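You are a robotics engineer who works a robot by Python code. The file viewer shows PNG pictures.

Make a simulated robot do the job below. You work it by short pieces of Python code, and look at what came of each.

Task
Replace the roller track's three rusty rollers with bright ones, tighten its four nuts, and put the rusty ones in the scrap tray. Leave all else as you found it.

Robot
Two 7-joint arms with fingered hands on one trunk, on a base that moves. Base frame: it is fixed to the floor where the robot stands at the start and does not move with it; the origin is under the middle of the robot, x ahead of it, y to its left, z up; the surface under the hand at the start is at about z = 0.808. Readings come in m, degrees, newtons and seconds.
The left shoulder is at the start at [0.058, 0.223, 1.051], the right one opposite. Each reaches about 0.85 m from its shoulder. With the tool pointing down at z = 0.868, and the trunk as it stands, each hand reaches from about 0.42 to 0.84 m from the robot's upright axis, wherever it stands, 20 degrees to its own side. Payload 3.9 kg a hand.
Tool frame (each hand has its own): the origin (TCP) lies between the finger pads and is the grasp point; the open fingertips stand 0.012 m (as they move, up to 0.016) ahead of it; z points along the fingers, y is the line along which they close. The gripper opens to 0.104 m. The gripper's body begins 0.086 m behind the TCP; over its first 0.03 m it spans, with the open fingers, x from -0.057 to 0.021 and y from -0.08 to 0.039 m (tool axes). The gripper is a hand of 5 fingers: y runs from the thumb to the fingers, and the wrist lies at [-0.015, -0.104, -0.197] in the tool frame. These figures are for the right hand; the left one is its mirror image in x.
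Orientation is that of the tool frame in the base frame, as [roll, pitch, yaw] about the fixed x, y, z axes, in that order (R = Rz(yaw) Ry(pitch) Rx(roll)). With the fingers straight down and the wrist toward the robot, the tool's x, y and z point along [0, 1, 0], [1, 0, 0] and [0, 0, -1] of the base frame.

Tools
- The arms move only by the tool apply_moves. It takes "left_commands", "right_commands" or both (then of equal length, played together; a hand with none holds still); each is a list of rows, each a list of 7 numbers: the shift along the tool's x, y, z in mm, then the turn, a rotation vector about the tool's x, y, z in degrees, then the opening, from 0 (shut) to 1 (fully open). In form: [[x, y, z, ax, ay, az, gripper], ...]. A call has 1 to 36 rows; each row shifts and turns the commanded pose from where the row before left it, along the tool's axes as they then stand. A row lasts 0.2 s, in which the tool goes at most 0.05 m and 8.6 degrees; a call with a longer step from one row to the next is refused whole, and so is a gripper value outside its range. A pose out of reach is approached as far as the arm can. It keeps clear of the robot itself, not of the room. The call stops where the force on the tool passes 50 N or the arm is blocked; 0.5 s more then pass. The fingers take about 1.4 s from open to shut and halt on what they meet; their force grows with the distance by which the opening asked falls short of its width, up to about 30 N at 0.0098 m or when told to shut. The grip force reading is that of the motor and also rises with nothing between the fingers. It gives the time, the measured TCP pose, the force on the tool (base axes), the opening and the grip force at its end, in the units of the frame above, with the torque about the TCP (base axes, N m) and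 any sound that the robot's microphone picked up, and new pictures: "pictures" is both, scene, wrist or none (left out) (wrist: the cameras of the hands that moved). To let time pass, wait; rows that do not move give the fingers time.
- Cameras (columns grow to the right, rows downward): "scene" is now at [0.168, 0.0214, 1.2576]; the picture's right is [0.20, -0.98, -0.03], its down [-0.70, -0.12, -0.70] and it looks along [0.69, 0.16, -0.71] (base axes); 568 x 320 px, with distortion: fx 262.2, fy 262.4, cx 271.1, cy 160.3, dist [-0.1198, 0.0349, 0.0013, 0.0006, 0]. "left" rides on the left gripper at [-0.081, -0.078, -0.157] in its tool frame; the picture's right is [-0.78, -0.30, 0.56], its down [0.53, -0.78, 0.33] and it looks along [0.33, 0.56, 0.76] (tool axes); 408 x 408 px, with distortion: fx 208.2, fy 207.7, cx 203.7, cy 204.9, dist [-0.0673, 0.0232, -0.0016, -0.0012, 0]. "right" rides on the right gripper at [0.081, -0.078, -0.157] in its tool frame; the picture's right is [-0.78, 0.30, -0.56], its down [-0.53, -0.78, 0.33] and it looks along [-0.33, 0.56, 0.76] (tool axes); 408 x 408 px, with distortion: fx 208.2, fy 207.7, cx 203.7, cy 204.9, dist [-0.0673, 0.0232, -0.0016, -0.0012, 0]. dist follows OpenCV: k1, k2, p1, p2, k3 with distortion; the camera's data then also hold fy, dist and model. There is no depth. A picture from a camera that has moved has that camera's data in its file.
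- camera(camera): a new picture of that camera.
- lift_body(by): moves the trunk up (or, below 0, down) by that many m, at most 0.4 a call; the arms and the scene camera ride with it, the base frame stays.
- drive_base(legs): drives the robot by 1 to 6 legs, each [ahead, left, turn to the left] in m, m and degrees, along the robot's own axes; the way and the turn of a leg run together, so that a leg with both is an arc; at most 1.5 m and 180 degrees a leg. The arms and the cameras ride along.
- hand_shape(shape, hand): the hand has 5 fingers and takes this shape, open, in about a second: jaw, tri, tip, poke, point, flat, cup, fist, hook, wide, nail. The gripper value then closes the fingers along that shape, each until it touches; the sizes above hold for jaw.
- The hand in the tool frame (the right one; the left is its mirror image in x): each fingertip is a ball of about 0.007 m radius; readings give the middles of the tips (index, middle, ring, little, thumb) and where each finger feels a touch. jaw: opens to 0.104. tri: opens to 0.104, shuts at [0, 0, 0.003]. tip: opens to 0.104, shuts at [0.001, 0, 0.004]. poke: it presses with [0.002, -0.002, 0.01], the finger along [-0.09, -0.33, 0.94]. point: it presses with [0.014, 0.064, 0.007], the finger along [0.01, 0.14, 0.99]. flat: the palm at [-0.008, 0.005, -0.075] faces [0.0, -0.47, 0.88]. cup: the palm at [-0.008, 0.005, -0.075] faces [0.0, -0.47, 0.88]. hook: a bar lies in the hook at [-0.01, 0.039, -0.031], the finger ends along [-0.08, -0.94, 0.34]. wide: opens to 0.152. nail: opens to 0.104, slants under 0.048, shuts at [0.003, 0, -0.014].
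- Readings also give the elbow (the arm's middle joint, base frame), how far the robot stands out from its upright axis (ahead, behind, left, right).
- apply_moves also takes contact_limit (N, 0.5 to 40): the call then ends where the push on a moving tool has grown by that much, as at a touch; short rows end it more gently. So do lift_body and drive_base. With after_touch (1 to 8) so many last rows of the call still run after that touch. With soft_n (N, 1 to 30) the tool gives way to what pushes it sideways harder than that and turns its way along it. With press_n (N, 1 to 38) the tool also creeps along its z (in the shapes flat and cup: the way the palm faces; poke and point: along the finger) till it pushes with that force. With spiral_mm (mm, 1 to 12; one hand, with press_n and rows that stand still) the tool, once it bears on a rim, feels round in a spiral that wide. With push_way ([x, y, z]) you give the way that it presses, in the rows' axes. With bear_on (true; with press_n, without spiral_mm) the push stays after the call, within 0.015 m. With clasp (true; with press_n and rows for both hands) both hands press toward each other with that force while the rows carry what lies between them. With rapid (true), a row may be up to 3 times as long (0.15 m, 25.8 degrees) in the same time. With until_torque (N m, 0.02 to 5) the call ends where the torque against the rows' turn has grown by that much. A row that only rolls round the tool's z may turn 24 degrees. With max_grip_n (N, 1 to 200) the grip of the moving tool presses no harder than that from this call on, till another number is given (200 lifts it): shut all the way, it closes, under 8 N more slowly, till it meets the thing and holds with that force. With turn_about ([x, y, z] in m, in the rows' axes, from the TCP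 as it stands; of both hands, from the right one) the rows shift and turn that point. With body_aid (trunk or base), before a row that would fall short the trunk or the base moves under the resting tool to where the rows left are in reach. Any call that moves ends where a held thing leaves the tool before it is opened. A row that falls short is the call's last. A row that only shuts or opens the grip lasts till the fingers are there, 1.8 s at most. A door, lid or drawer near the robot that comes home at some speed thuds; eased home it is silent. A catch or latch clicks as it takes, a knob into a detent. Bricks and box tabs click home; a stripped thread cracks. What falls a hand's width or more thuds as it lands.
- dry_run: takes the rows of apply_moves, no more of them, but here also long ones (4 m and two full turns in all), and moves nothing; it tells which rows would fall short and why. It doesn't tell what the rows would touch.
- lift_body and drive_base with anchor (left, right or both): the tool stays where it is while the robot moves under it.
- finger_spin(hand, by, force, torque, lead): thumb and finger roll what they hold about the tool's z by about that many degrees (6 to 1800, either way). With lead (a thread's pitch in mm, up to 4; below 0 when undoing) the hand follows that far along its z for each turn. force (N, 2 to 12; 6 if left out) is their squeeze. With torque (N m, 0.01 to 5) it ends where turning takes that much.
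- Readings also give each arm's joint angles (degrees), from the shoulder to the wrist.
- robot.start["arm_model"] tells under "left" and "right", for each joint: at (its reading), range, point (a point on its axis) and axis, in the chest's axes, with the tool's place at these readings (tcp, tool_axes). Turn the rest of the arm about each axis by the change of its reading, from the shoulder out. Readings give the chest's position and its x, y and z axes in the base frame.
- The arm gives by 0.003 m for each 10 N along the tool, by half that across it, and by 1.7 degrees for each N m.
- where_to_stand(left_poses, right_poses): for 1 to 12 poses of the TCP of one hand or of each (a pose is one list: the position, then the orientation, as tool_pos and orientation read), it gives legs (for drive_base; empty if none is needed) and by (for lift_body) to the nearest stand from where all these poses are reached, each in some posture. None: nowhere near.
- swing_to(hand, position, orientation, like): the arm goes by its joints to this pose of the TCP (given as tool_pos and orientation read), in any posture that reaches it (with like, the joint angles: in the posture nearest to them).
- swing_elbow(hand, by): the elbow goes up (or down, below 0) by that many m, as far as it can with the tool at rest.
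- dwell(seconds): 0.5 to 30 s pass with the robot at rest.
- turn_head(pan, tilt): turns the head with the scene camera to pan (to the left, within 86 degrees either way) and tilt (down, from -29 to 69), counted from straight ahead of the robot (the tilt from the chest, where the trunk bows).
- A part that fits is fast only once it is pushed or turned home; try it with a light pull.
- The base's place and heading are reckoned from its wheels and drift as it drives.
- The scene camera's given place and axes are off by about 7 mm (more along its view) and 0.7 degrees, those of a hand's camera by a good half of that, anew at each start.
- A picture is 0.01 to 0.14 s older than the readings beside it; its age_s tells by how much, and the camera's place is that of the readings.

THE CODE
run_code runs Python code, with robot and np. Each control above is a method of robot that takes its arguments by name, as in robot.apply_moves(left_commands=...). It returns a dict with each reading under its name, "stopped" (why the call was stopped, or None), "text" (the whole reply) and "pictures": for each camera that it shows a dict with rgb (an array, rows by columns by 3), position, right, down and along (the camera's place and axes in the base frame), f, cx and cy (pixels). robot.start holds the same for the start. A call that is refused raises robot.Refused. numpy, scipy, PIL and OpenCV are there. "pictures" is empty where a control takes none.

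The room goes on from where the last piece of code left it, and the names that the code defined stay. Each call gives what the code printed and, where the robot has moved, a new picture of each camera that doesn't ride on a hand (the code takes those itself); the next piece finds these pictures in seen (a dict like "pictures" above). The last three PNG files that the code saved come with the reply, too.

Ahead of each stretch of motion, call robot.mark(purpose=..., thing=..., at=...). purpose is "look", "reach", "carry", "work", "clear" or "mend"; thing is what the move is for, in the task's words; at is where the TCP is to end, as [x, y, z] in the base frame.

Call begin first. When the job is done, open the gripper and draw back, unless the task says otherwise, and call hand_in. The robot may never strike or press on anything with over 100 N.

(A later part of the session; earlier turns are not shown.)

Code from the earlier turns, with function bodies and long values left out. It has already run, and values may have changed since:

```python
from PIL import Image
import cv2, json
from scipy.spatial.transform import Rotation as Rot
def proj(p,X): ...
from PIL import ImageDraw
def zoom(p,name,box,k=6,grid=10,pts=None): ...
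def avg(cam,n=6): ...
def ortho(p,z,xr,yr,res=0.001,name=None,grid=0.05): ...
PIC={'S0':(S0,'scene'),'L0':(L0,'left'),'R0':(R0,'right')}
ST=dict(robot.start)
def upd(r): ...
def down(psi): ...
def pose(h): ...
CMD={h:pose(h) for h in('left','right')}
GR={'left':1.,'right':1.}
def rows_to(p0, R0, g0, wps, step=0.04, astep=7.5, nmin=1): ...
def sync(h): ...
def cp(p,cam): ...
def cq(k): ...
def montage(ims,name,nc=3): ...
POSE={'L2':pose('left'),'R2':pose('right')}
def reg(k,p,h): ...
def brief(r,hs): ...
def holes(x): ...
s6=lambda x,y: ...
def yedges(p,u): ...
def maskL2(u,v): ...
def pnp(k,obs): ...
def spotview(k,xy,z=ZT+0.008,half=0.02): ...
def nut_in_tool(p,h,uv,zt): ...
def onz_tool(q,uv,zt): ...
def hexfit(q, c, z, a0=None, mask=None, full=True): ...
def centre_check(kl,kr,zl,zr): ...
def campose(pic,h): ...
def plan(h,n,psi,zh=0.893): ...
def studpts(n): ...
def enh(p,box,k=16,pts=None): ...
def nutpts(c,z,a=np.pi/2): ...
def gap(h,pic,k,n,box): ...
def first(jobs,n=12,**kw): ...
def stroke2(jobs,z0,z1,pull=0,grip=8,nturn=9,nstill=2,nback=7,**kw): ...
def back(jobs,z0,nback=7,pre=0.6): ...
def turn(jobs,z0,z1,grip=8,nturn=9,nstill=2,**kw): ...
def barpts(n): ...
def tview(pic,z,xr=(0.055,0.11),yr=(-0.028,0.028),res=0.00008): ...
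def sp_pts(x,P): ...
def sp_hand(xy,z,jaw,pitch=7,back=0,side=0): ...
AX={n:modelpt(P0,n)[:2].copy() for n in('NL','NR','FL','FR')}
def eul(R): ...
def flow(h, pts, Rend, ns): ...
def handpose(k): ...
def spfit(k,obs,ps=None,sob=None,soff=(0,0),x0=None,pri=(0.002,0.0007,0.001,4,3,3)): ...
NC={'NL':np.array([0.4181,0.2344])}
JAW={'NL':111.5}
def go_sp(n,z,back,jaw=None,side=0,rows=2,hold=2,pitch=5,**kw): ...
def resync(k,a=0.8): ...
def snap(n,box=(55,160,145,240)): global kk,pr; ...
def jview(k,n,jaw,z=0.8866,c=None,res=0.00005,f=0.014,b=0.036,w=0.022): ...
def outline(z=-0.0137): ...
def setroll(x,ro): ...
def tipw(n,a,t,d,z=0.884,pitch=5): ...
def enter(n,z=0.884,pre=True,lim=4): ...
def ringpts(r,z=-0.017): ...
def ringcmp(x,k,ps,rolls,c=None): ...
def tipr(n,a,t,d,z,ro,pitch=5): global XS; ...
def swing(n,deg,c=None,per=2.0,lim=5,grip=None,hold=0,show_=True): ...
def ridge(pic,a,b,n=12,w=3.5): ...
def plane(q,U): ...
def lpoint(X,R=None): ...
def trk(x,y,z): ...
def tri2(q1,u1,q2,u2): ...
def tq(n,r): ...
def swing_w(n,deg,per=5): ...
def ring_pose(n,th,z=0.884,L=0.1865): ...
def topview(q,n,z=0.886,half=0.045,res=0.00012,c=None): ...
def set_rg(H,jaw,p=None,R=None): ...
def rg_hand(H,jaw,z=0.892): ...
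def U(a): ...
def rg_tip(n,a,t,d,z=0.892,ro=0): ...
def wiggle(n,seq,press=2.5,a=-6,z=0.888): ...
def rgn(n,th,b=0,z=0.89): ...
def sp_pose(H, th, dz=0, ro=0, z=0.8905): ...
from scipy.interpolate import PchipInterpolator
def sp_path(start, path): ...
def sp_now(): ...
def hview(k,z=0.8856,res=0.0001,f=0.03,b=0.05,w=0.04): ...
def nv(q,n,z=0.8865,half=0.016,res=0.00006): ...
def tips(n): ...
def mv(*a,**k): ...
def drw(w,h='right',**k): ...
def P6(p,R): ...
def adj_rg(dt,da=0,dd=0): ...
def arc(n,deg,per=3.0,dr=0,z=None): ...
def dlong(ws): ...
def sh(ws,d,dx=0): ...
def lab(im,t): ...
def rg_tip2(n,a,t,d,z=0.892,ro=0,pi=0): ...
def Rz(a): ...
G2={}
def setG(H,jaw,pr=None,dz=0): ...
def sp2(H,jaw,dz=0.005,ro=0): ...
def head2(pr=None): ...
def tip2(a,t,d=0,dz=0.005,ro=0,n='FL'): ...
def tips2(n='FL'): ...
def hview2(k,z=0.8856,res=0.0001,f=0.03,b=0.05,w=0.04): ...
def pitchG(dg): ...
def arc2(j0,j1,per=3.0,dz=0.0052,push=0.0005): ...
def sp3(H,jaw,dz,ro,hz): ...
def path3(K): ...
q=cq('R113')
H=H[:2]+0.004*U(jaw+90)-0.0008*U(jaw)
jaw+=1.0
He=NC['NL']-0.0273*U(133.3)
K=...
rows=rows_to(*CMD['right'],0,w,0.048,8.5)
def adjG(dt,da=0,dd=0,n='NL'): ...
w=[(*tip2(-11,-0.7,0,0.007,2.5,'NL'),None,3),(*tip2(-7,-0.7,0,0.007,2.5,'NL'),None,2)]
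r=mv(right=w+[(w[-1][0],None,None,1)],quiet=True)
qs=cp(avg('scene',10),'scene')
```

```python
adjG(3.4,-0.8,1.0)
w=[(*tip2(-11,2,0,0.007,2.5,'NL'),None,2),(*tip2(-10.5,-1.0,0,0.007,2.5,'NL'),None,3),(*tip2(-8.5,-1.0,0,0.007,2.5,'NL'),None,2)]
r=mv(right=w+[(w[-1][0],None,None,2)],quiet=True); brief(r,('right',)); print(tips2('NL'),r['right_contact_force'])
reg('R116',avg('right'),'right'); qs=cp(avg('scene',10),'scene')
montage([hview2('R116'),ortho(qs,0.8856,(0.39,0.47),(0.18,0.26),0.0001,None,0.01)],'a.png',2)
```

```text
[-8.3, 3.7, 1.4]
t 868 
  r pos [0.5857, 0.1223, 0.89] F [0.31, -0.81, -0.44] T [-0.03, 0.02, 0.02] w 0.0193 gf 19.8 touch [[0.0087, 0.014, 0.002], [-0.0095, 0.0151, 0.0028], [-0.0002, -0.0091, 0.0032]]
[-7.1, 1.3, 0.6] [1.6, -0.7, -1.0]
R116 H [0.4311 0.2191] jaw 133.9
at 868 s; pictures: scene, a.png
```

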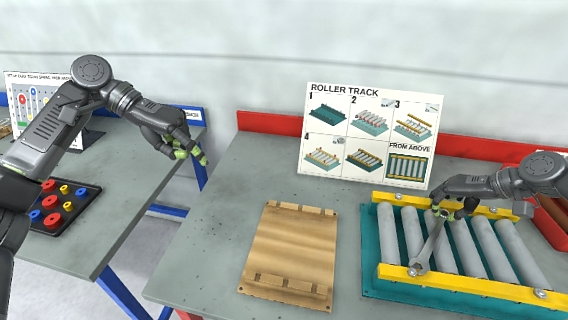

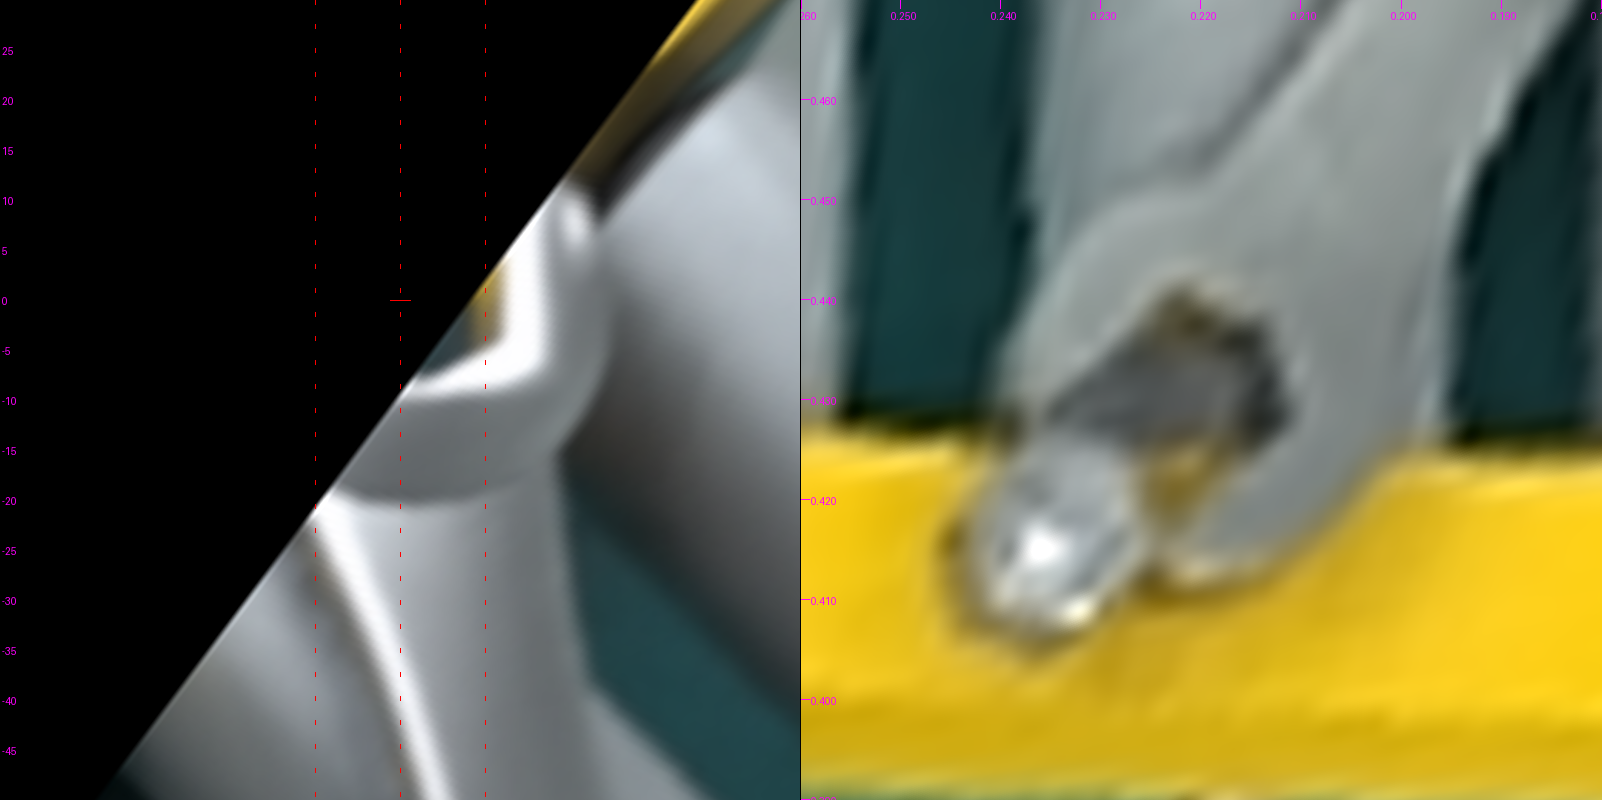

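```python
p,R=CMD['right']
r=mv(right=[(p+np.array([*(0.0205*U(133.3)),0]),None,None,7)],contact_limit=3,quiet=True); brief(r,('right',)); print(tips2('NL'),r['right_contact_force'])
reg('R117',avg('right'),'right'); qs=cp(avg('scene',10),'scene')
montage([hview2('R117'),ortho(qs,0.8856,(0.39,0.47),(0.18,0.26),0.0001,None,0.01)],'a.png',2)
```

```text
t 870 
  r pos [0.5735, 0.1354, 0.8901] F None T [-0.06, 0.01, 0.02] w 0.0193 gf 19.4 touch [[0.0083, 0.013, 0.0027], [-0.0089, 0.0152, 0.0039], [-0.0009, -0.009, 0.003]]
[11.0, 0.5, 0.4] [2.6, -1.4, -1.2]
R117 H [0.4193 0.2328] jaw 133.7
at 870 s; pictures: scene, a.png
```

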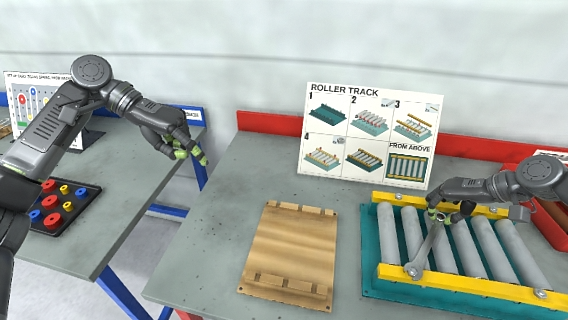

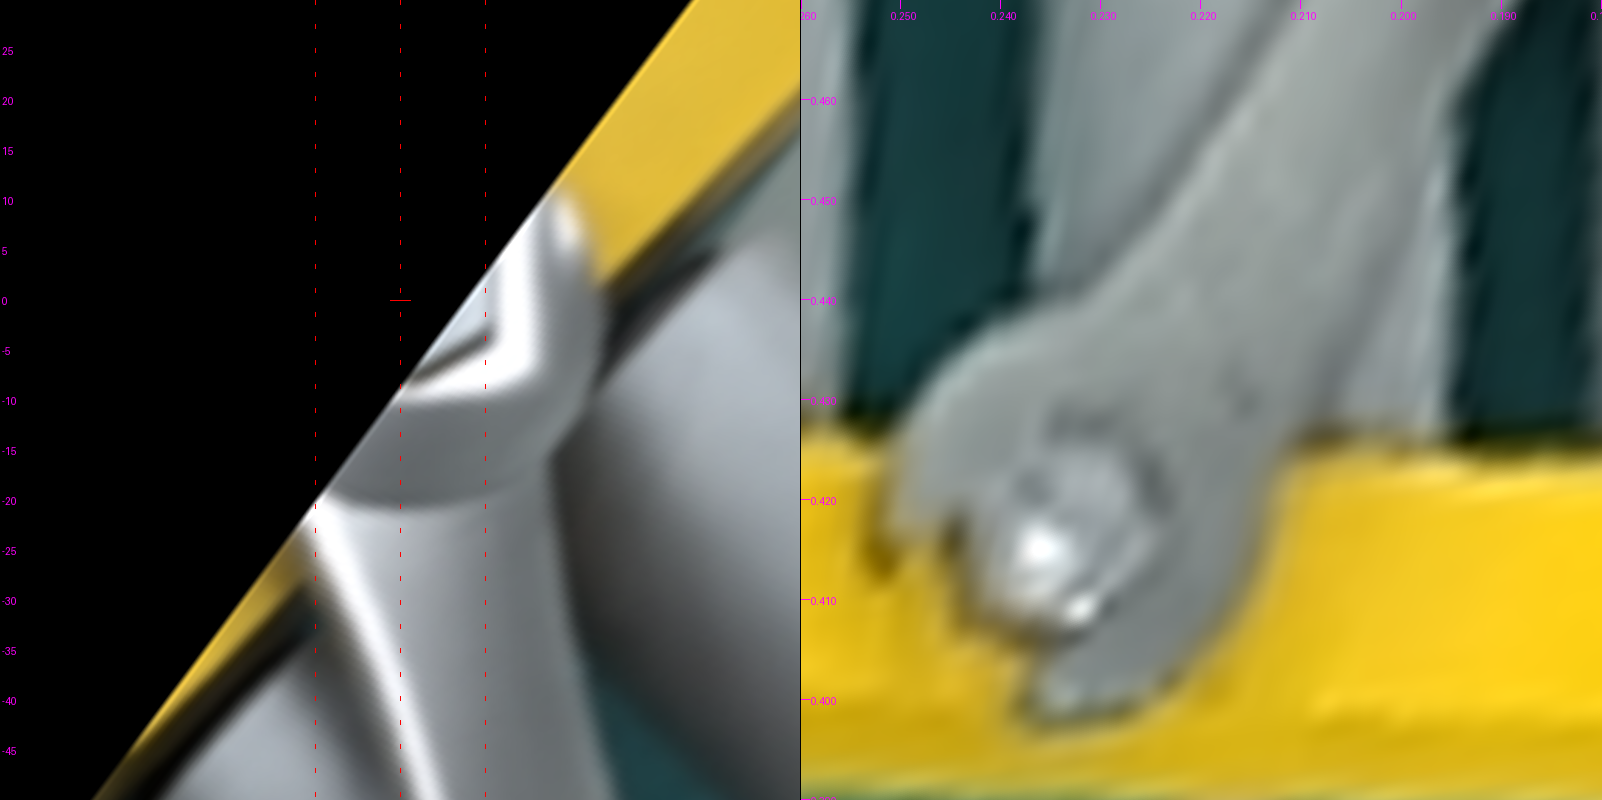

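```python
p,R=CMD['right']; c=p+R@[-0.002,0.003,0.0036]; Q=Rot.from_rotvec(np.radians(2.5)*np.array([*U(148),0])).as_matrix()
p0,R0=c+Q@(p-c)-np.array([*(0.0008*U(133)),0]),Q@R
cc=np.array([*NC['NL'],0]); w=[(p0,R0,None,1)]+[(cc+Rz(-a)@(p0-cc),Rz(-a)@R0,None,1) for a in np.linspace(0,17,9)[1:]]
drw(w)
robot.mark(purpose='work',thing='tighten the near-left nut',at=[float(v) for v in w[-1][0]])
r=mv(right=w+[(w[-1][0],None,None,3)],quiet=True); brief(r,('right',)); print(tq('NL',r))
reg('R118',avg('right'),'right'); qs=cp(avg('scene',10),'scene')
montage([hview2('R118'),ortho(qs,0.8856,(0.39,0.47),(0.18,0.26),0.0001,None,0.01)],'a.png',2)
```

```text
9 rows: every row is in reach
t 873 
  r pos [0.5415, 0.1001, 0.8925] F [13.97, 6.38, -2.7] T [0.02, -0.08, 0.05] w 0.0220 gf 20.6 touch [[0.0071, 0.0173, 0.0044], [-0.0079, 0.0198, 0.0045], [-0.0001, -0.0053, 0.0016]]
(2.719689, 132.51622499786225, array([13.97,  6.38, -2.7 ]))
R118 H [0.4222 0.238 ] jaw 116.8
at 873 s; pictures: scene, a.png
```

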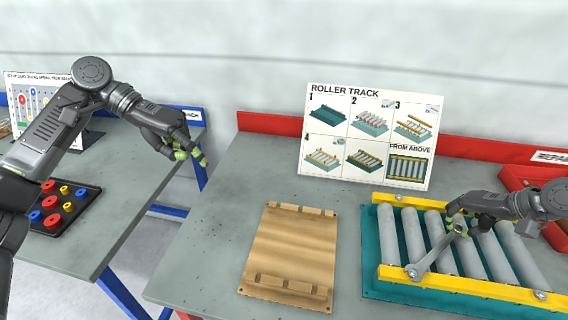

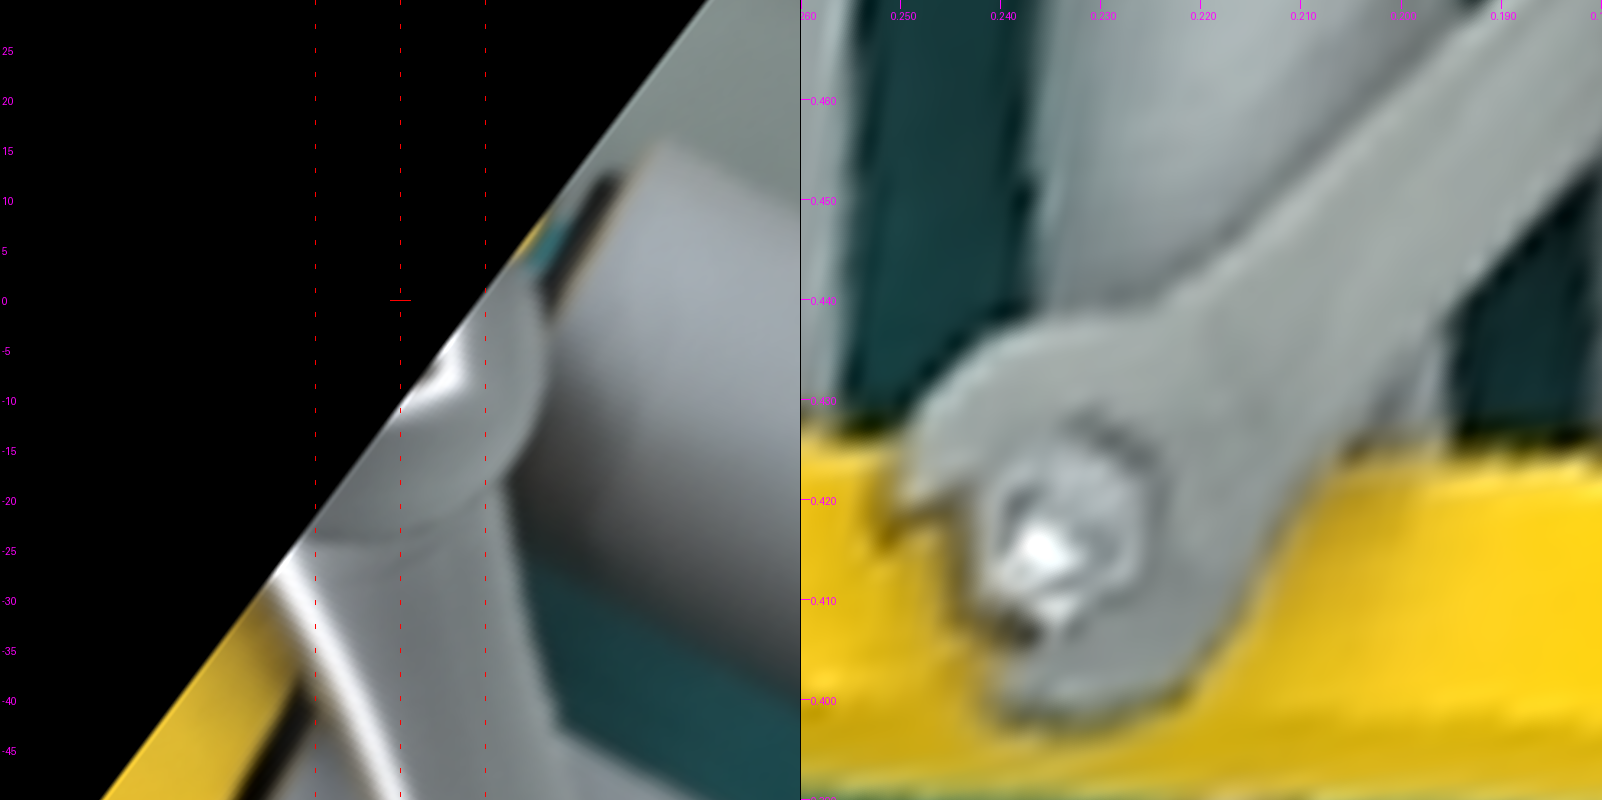

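```python
p,R=CMD['right']; cc=np.array([*NC['NL'],0])
w=[(cc+Rz(a)@(p-cc),Rz(a)@R,None,1) for a in (2,4,5.8)]
p1,R1=w[-1][:2]; p2=p1+np.array([*(-0.027*U(122)),-0.0005])
robot.mark(purpose='clear',thing='spanner off the near-left nut',at=[float(v) for v in p2])
r=mv(right=w+[(p1,None,None,1)],quiet=True); print(r['right_contact_force'])
r=mv(right=[(p2,None,None,6)],contact_limit=8,quiet=True); brief(r,('right',)); print(r['right_contact_force'],head2())
reg('R119',avg('right'),'right'); qs=cp(avg('scene',10),'scene')
montage([hview2('R119'),ortho(qs,0.8856,(0.39,0.47),(0.18,0.26),0.0001,None,0.01)],'a.png',2)
```

```text
[1.4, -2.3, 0.0]
t 876 
  r pos [0.5661, 0.0859, 0.8899] F None T [-0.03, 0.02, 0.05] w 0.0197 gf 19.7 touch [[0.007, 0.0135, 0.0044], [-0.0079, 0.0147, 0.0025], [0.0009, -0.0092, 0.0028]]
[-0.8, -0.4, -1.0] (array([0.4334, 0.2111, 0.8834]), np.float64(122.5704499995317))
R119 H [0.4334 0.2111] jaw 122.6
at 876 s; pictures: scene, a.png
```

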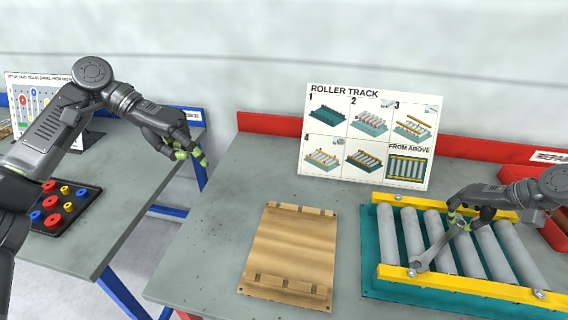

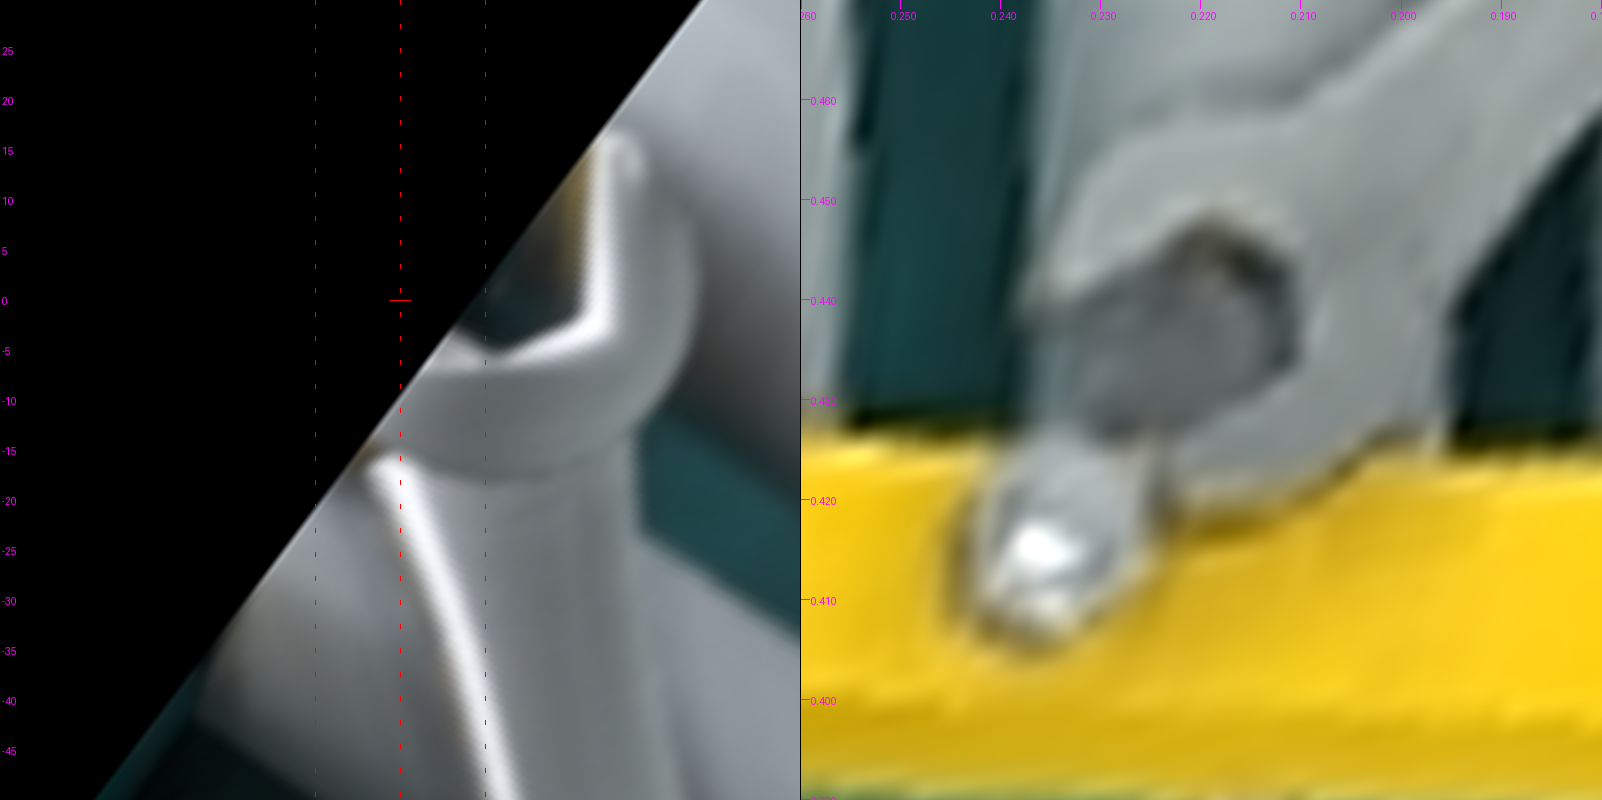

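```python
sync('right'); H,jaw=head2(); H=H[:2]-0.010*U(jaw+90)+0.003*U(jaw); jaw-=3
setG(H,jaw,dz=0.0075); print(H,jaw)
K=[(H,jaw,0.0075,0,0.882,0),((0.436,0.203),120,0.007,0,0.882,2),((0.426,0.17),120,0.007,0,0.882,3),((0.423,0.12),120,0.007,0,0.882,3),((0.4225,0.0825),120,0.004,0,0.882,4)]
w=path3(K); drw(w); print(w[-1][0])
robot.mark(purpose='carry',thing='spanner back toward its place',at=[float(v) for v in w[-1][0]])
r=mv(right=w,step=0.048,astep=8.5,quiet=True)
p,R=sp3((0.4225,0.0825),120,-0.002,0,0.882)
r=mv(right=[(p,R,None,3)],contact_limit=2,quiet=True); brief(r,('right',)); print(r['right_contact_force'],head2())
reg('R120',avg('right'),'right'); qs=cp(avg('scene',10),'scene')
montage([ortho(cq('R120'),0.885,(0.39,0.60),(-0.09,0.13),0.0003,None,0.02),ortho(qs,0.885,(0.39,0.60),(-0.09,0.13),0.0003,None,0.02)],'a.png',2)
```

```text
[0.4402 0.219 ] 119.5704499995317
12 rows: every row is in reach
[ 0.5494 -0.0497  0.8865]
t 880 stopped in row 3 (right hand): the force on the tool changed by as much as was asked; the commanded pose now lies on the row's line, as far along as the tool got
  r pos [0.5473, -0.0508, 0.8853] F None T [0.01, -0.03, -0.02] w 0.0210 gf 19.8 touch [[0.0081, 0.0127, 0.0032], [-0.0088, 0.0144, 0.0041], [-0.0008, -0.0089, 0.0021]]
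[0.6, 0.1, 0.5] (array([0.4208, 0.0819, 0.8831]), np.float64(119.77218197617363))
at 880 s; pictures: scene, a.png
```

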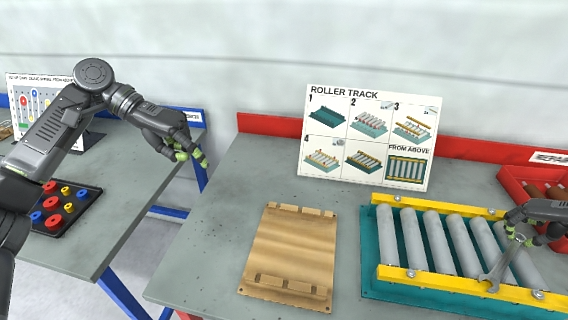

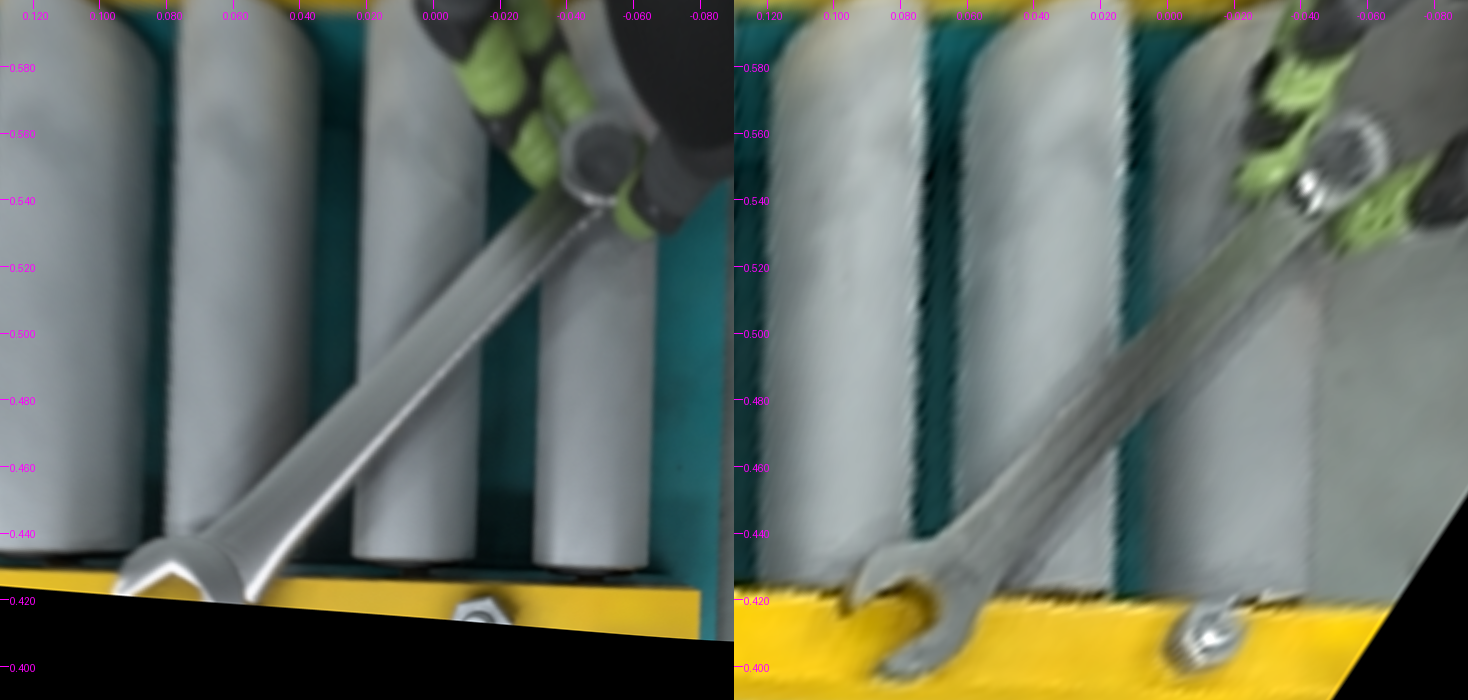

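```python
p,R=CMD['right']
robot.mark(purpose='clear',thing='let go of the ring to change grip',at=[0.549,-0.051,0.92])
r=mv(right=[(p,None,0.32,1),(p,None,None,2),((0.549,-0.051,0.92),down(45),0.6,4)],quiet=True); brief(r,('right',))
robot.mark(purpose='reach',thing='spanner ring, to put the spanner back',at=[0.552,-0.05,0.883])
r=upd(robot.drive_base(legs=[[0.0,-0.435,0.0]],anchor='right')); sync('right'); sync('left'); print(r['stopped'],r['robot x, y, heading'],r['right_tool_pos'],r['right_joint angles'])
r=upd(robot.hand_shape(shape='tip',hand='right')); GR['right']=1.0; print(r['right_fingertips'])
reg('R121',avg('right'),'right'); PIC['S22']=(avg('scene',12),'scene')
montage([ortho(cq(k),0.886,(0.39,0.60),(-0.09,0.13),0.00025,None,0.01) for k in ('R121','S22')],'a.png',2)
```

```text
t 882 
  r pos [0.5485, -0.05, 0.9206] F None T [-0.04, 0.0, -0.01] w 0.0616 gf 0.1 touch []
None [0.0008, -0.0028, -0.2] [0.5479, -0.0592, 0.9204] [104.9, 30.0, -114.6, 90.9, 89.0, -35.9, 18.9]
[[-0.0004, 0.0585, 0.0025], [-0.0083, -0.0021, -0.0459], [-0.0249, -0.0074, -0.0558], [-0.0366, -0.0082, -0.063], [-0.0004, -0.0586, 0.0024]]
at 902 s; pictures: scene, a.png
```

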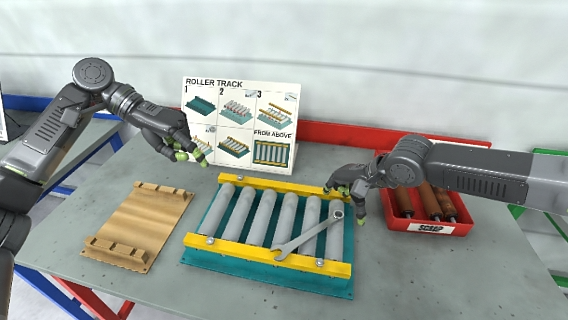

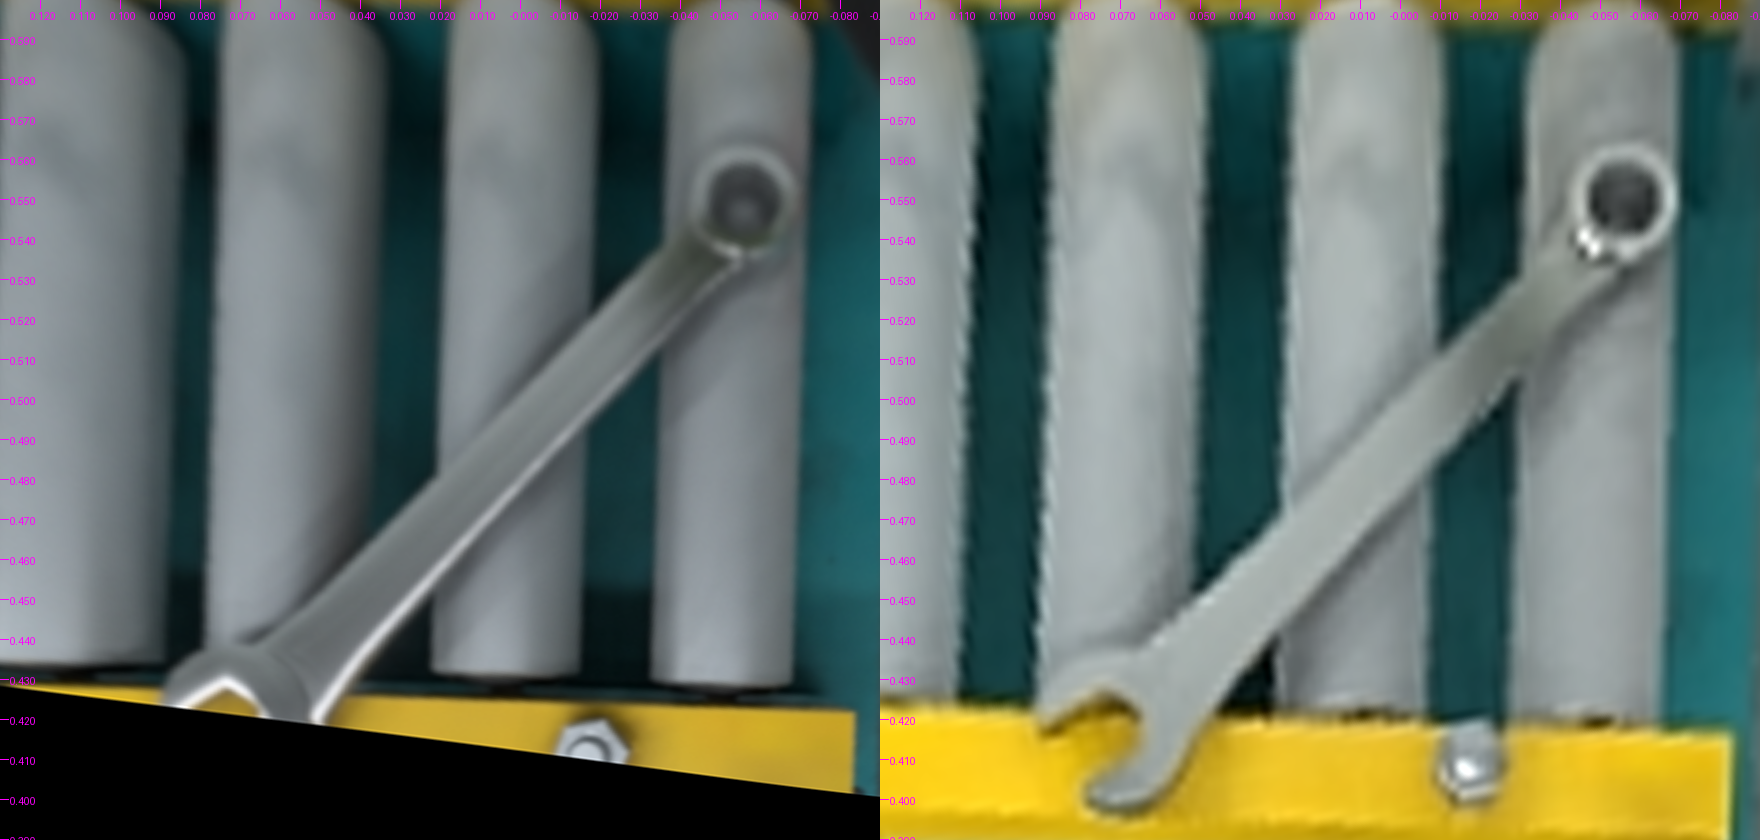

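```python
Rg=down(45.5); ring=np.array([0.5495,-0.056]); cen=np.array([*(ring+0.0005*U(135.5)),0.8803])
pt=cen-Rg@np.array([0.0005,0,0.0037])
r=mv(right=[(pt+[0,0,0.022],Rg,0.42,4),(pt+[0,0,0.014],None,0.34,2),(pt+[0,0,0.014],None,None,2)],quiet=True,max_grip_n=10); brief(r,('right',)); print(r['right_fingertips'])
ft=np.array(r['right_fingertips']); mid=(ft[0]+ft[4])/2; print(mid)
pt=cen-Rg@np.array([mid[0],mid[1],mid[2]])
r=mv(right=[(pt,Rg,None,4),(pt,None,None,1)],contact_limit=2,quiet=True); brief(r,('right',))
reg('R122',avg('right'),'right')
montage([ortho(cq('R122'),0.886,(0.51,0.59),(-0.095,-0.015),0.0001,None,0.01),ortho(cq('R122'),0.8805,(0.51,0.59),(-0.095,-0.015),0.0001,None,0.01)],'a.png',2)
p,R=pose('right'); print([ (p+R@np.array(t)).round(4) for t in (ST['right_fingertips'][0],ST['right_fingertips'][4])])
```

```text
t 906 
  r pos [0.5502, -0.0585, 0.8986] F [-0.13, -0.22, -0.3] T [0.02, -0.01, 0.01] w 0.0369 gf 0.1 touch []
[[0.0002, 0.0247, 0.004], [-0.0091, -0.0043, -0.0473], [-0.0249, -0.0074, -0.0558], [-0.0366, -0.0082, -0.063], [-0.0003, -0.0251, 0.0032]]
[-0.     -0.0002  0.0036]
t 908 
  r pos [0.5501, -0.0566, 0.8856] F None T [0.01, 0.05, 0.0] w 0.0369 gf 0.1 touch []
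[array([ 0.5673, -0.0388,  0.8816]), array([ 0.5327, -0.0747,  0.8824])]
at 908 s; pictures: scene, a.png
```

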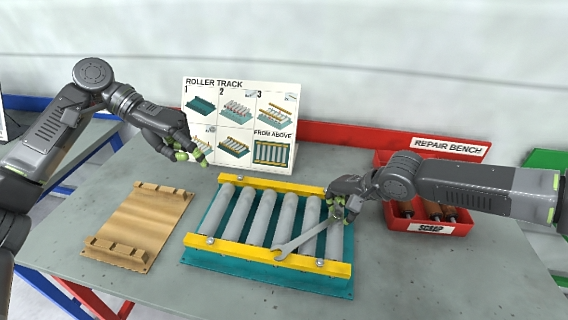

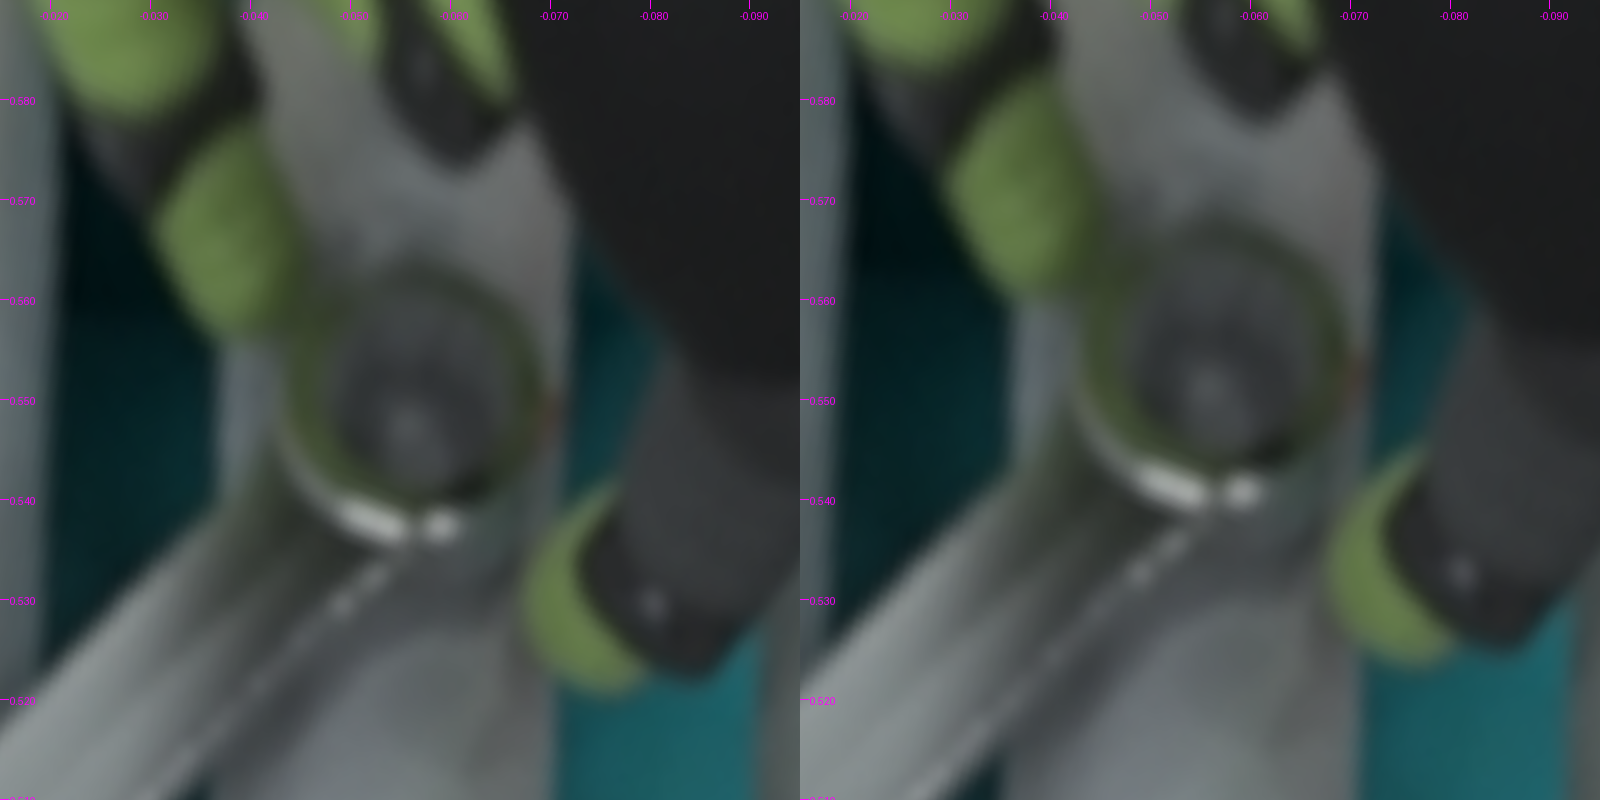

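```python
p,R=CMD['right']; p=p+[0.0003,0,-0.0015]
r=mv(right=[(p,None,None,1),(p,None,0.0,1),(p,None,None,4)],max_grip_n=10,quiet=True); brief(r,('right',)); print(r['right_fingertips'])
ok=r['right_grip_width']>0.015
u=np.array([*U(135.5),0]); L=0.2005; c0=np.array([0.5505,-0.0565,0.8805]); P=c0+L*u; P[2]=0.8805
off=p-c0
def lift(al,back=0.008):
    a=np.radians(al); return P-u*back*min(1,al/25)-L*np.cos(a)*u+np.array([0,0,L*np.sin(a)])+off
if ok:
    robot.mark(purpose='carry',thing='spanner back to its place',at=[float(v) for v in lift(45)])
    w=[(lift(a),None,None,1) for a in (2,5,9,14,20,26,32,38,42,45)]
    r=mv(right=w+[(w[-1][0],None,None,2)],quiet=True); brief(r,('right',)); print(r['right_fingertips'])
reg('R123',avg('right'),'right'); PIC['S23']=(avg('scene',8),'scene')
montage([zoom(PIC['R123'][0],None,(100,160,270,320),k=5,grid=0),zoom(PIC['S23'][0],None,(240,140,400,290),k=5)],'a.png',2)
```

```text
t 910 
  r pos [0.5496, -0.056, 0.8839] F [0.36, 1.39, 2.55] T [0.07, -0.07, 0.04] w 0.0200 gf 10.2 touch [[-0.0021, 0.0135, 0.0051], [-0.0003, -0.0114, 0.0026]]
[[0.0002, 0.0172, 0.0035], [-0.0093, -0.0027, -0.058], [-0.0246, -0.006, -0.065], [-0.0366, -0.0065, -0.0697], [0.0007, -0.0169, 0.003]]
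t 913 
  r pos [0.5137, -0.0207, 1.0247] F [-0.42, 0.06, -0.94] T [-0.01, -0.01, 0.01] w 0.0200 gf 9.9 touch [[-0.0004, 0.0116, 0.0032], [0.0, -0.0118, 0.0029]]
[[0.0002, 0.0172, 0.0035], [-0.0075, -0.0021, -0.0593], [-0.0255, -0.0039, -0.0638], [-0.0363, -0.0045, -0.0701], [0.0, -0.0179, 0.0026]]
at 913 s; pictures: scene, a.png
```

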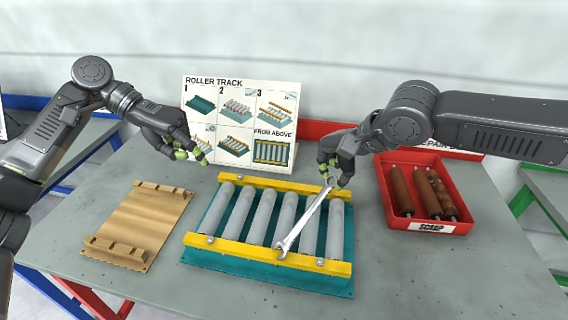

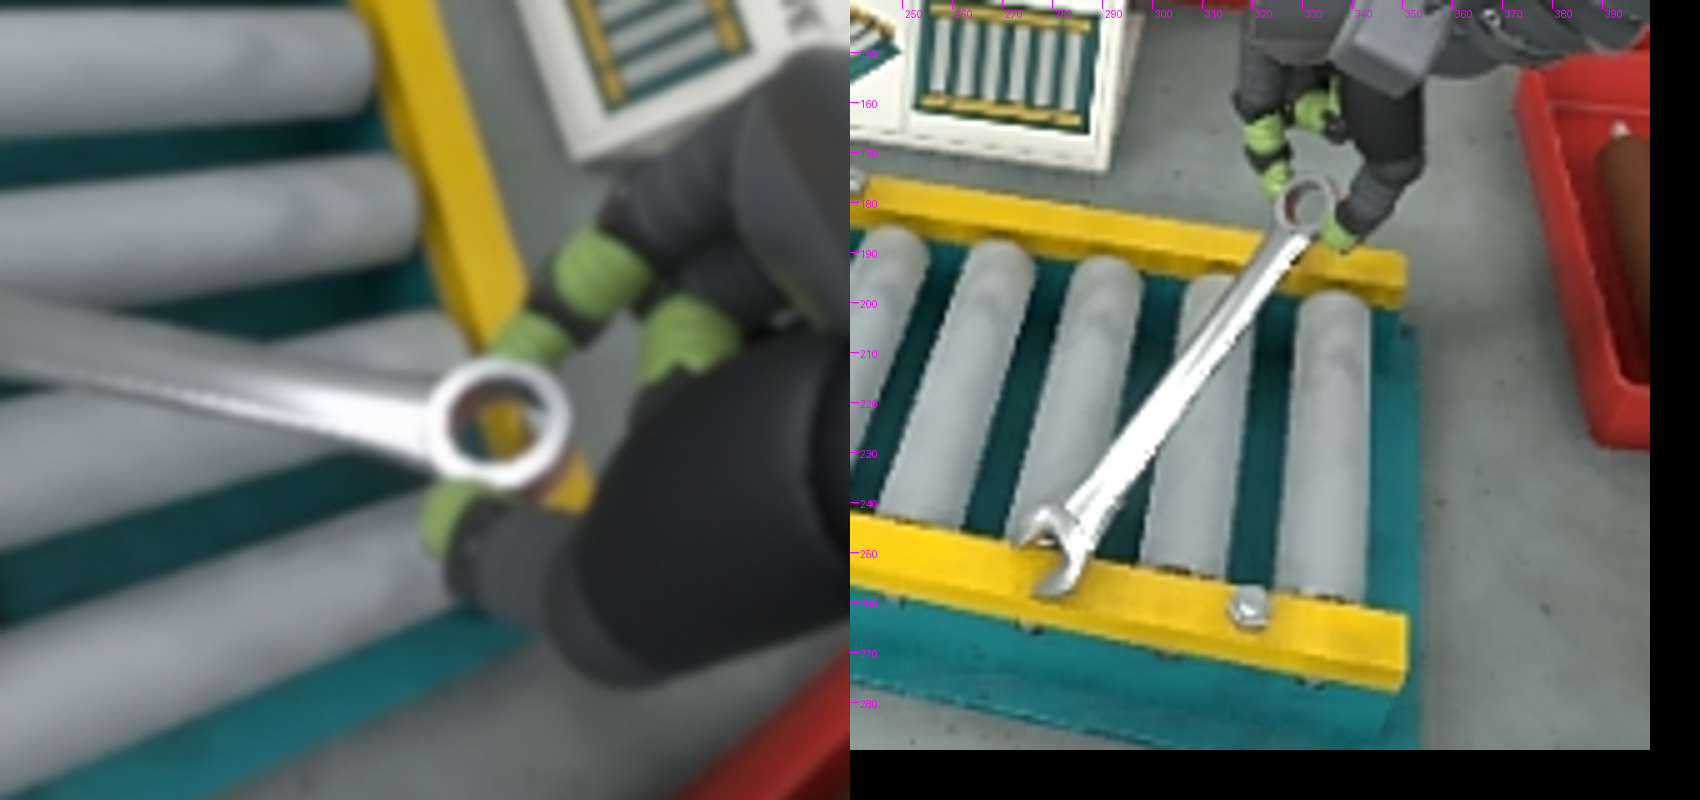

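```python
w=[(lift(a),None,None,1) for a in (49,54,60,66,72,78,83,86)]
pe=w[-1][0]+[0.001,-0.002,0.016]; w.append((pe,None,None,3)); drw(w)
robot.mark(purpose='carry',thing='spanner back to its place',at=[float(v) for v in pe])
r=mv(right=w+[(pe,None,None,3)],quiet=True); brief(r,('right',)); print(r['right_fingertips'])
reg('R124',avg('right',3),'right'); PIC['S24']=(avg('scene',3),'scene'); reg('L65',avg('left',3),'left')
montage([Image.fromarray(PIC['R124'][0]['rgb']).resize((800,800),Image.BICUBIC),zoom(PIC['S24'][0],None,(230,120,390,280),k=5)],'a.png',2)
p,R=POSE['R124']; c=p+R@[0,0,0.003]
# view in the hinge plane (tool x-z), from the hand camera and the scene camera
def planeview(q,c,ex,res=0.0003):
    S,T=np.meshgrid(np.arange(0.03,-0.23,-res),np.arange(-0.09,0.09,res),indexing='ij'); Pp=c+S[...,None]*np.array([0,0,1.])+T[...,None]*ex
    uv=proj(q,Pp.reshape(-1,3)).reshape(S.shape+(2,)).astype(np.float32); im=Image.fromarray(cv2.remap(q['rgb'],uv[...,0],uv[...,1],cv2.INTER_CUBIC)); d=ImageDraw.Draw(im)
    for s in np.arange(0,im.height,20): d.line([(0.09/res,s),(0.09/res,s+5)],fill=(255,0,0))
    return im
montage([planeview(cq(k),c,R[:,0]) for k in('R124','S24','L65')],'b.png',3)
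```

```text
11 rows: every row is in reach
t 916 
  r pos [0.4227, 0.0653, 1.0988] F [-0.25, -0.02, -1.32] T [-0.01, -0.02, -0.01] w 0.0207 gf 9.8 touch [[0.001, 0.0118, 0.0039], [0.0003, -0.0122, 0.0033]]
[[0.0008, 0.0173, 0.004], [-0.0075, -0.0021, -0.0593], [-0.0255, -0.0039, -0.0638], [-0.0363, -0.0045, -0.0701], [0.0002, -0.0172, 0.003]]
at 916 s; pictures: scene, a.png, b.png
```

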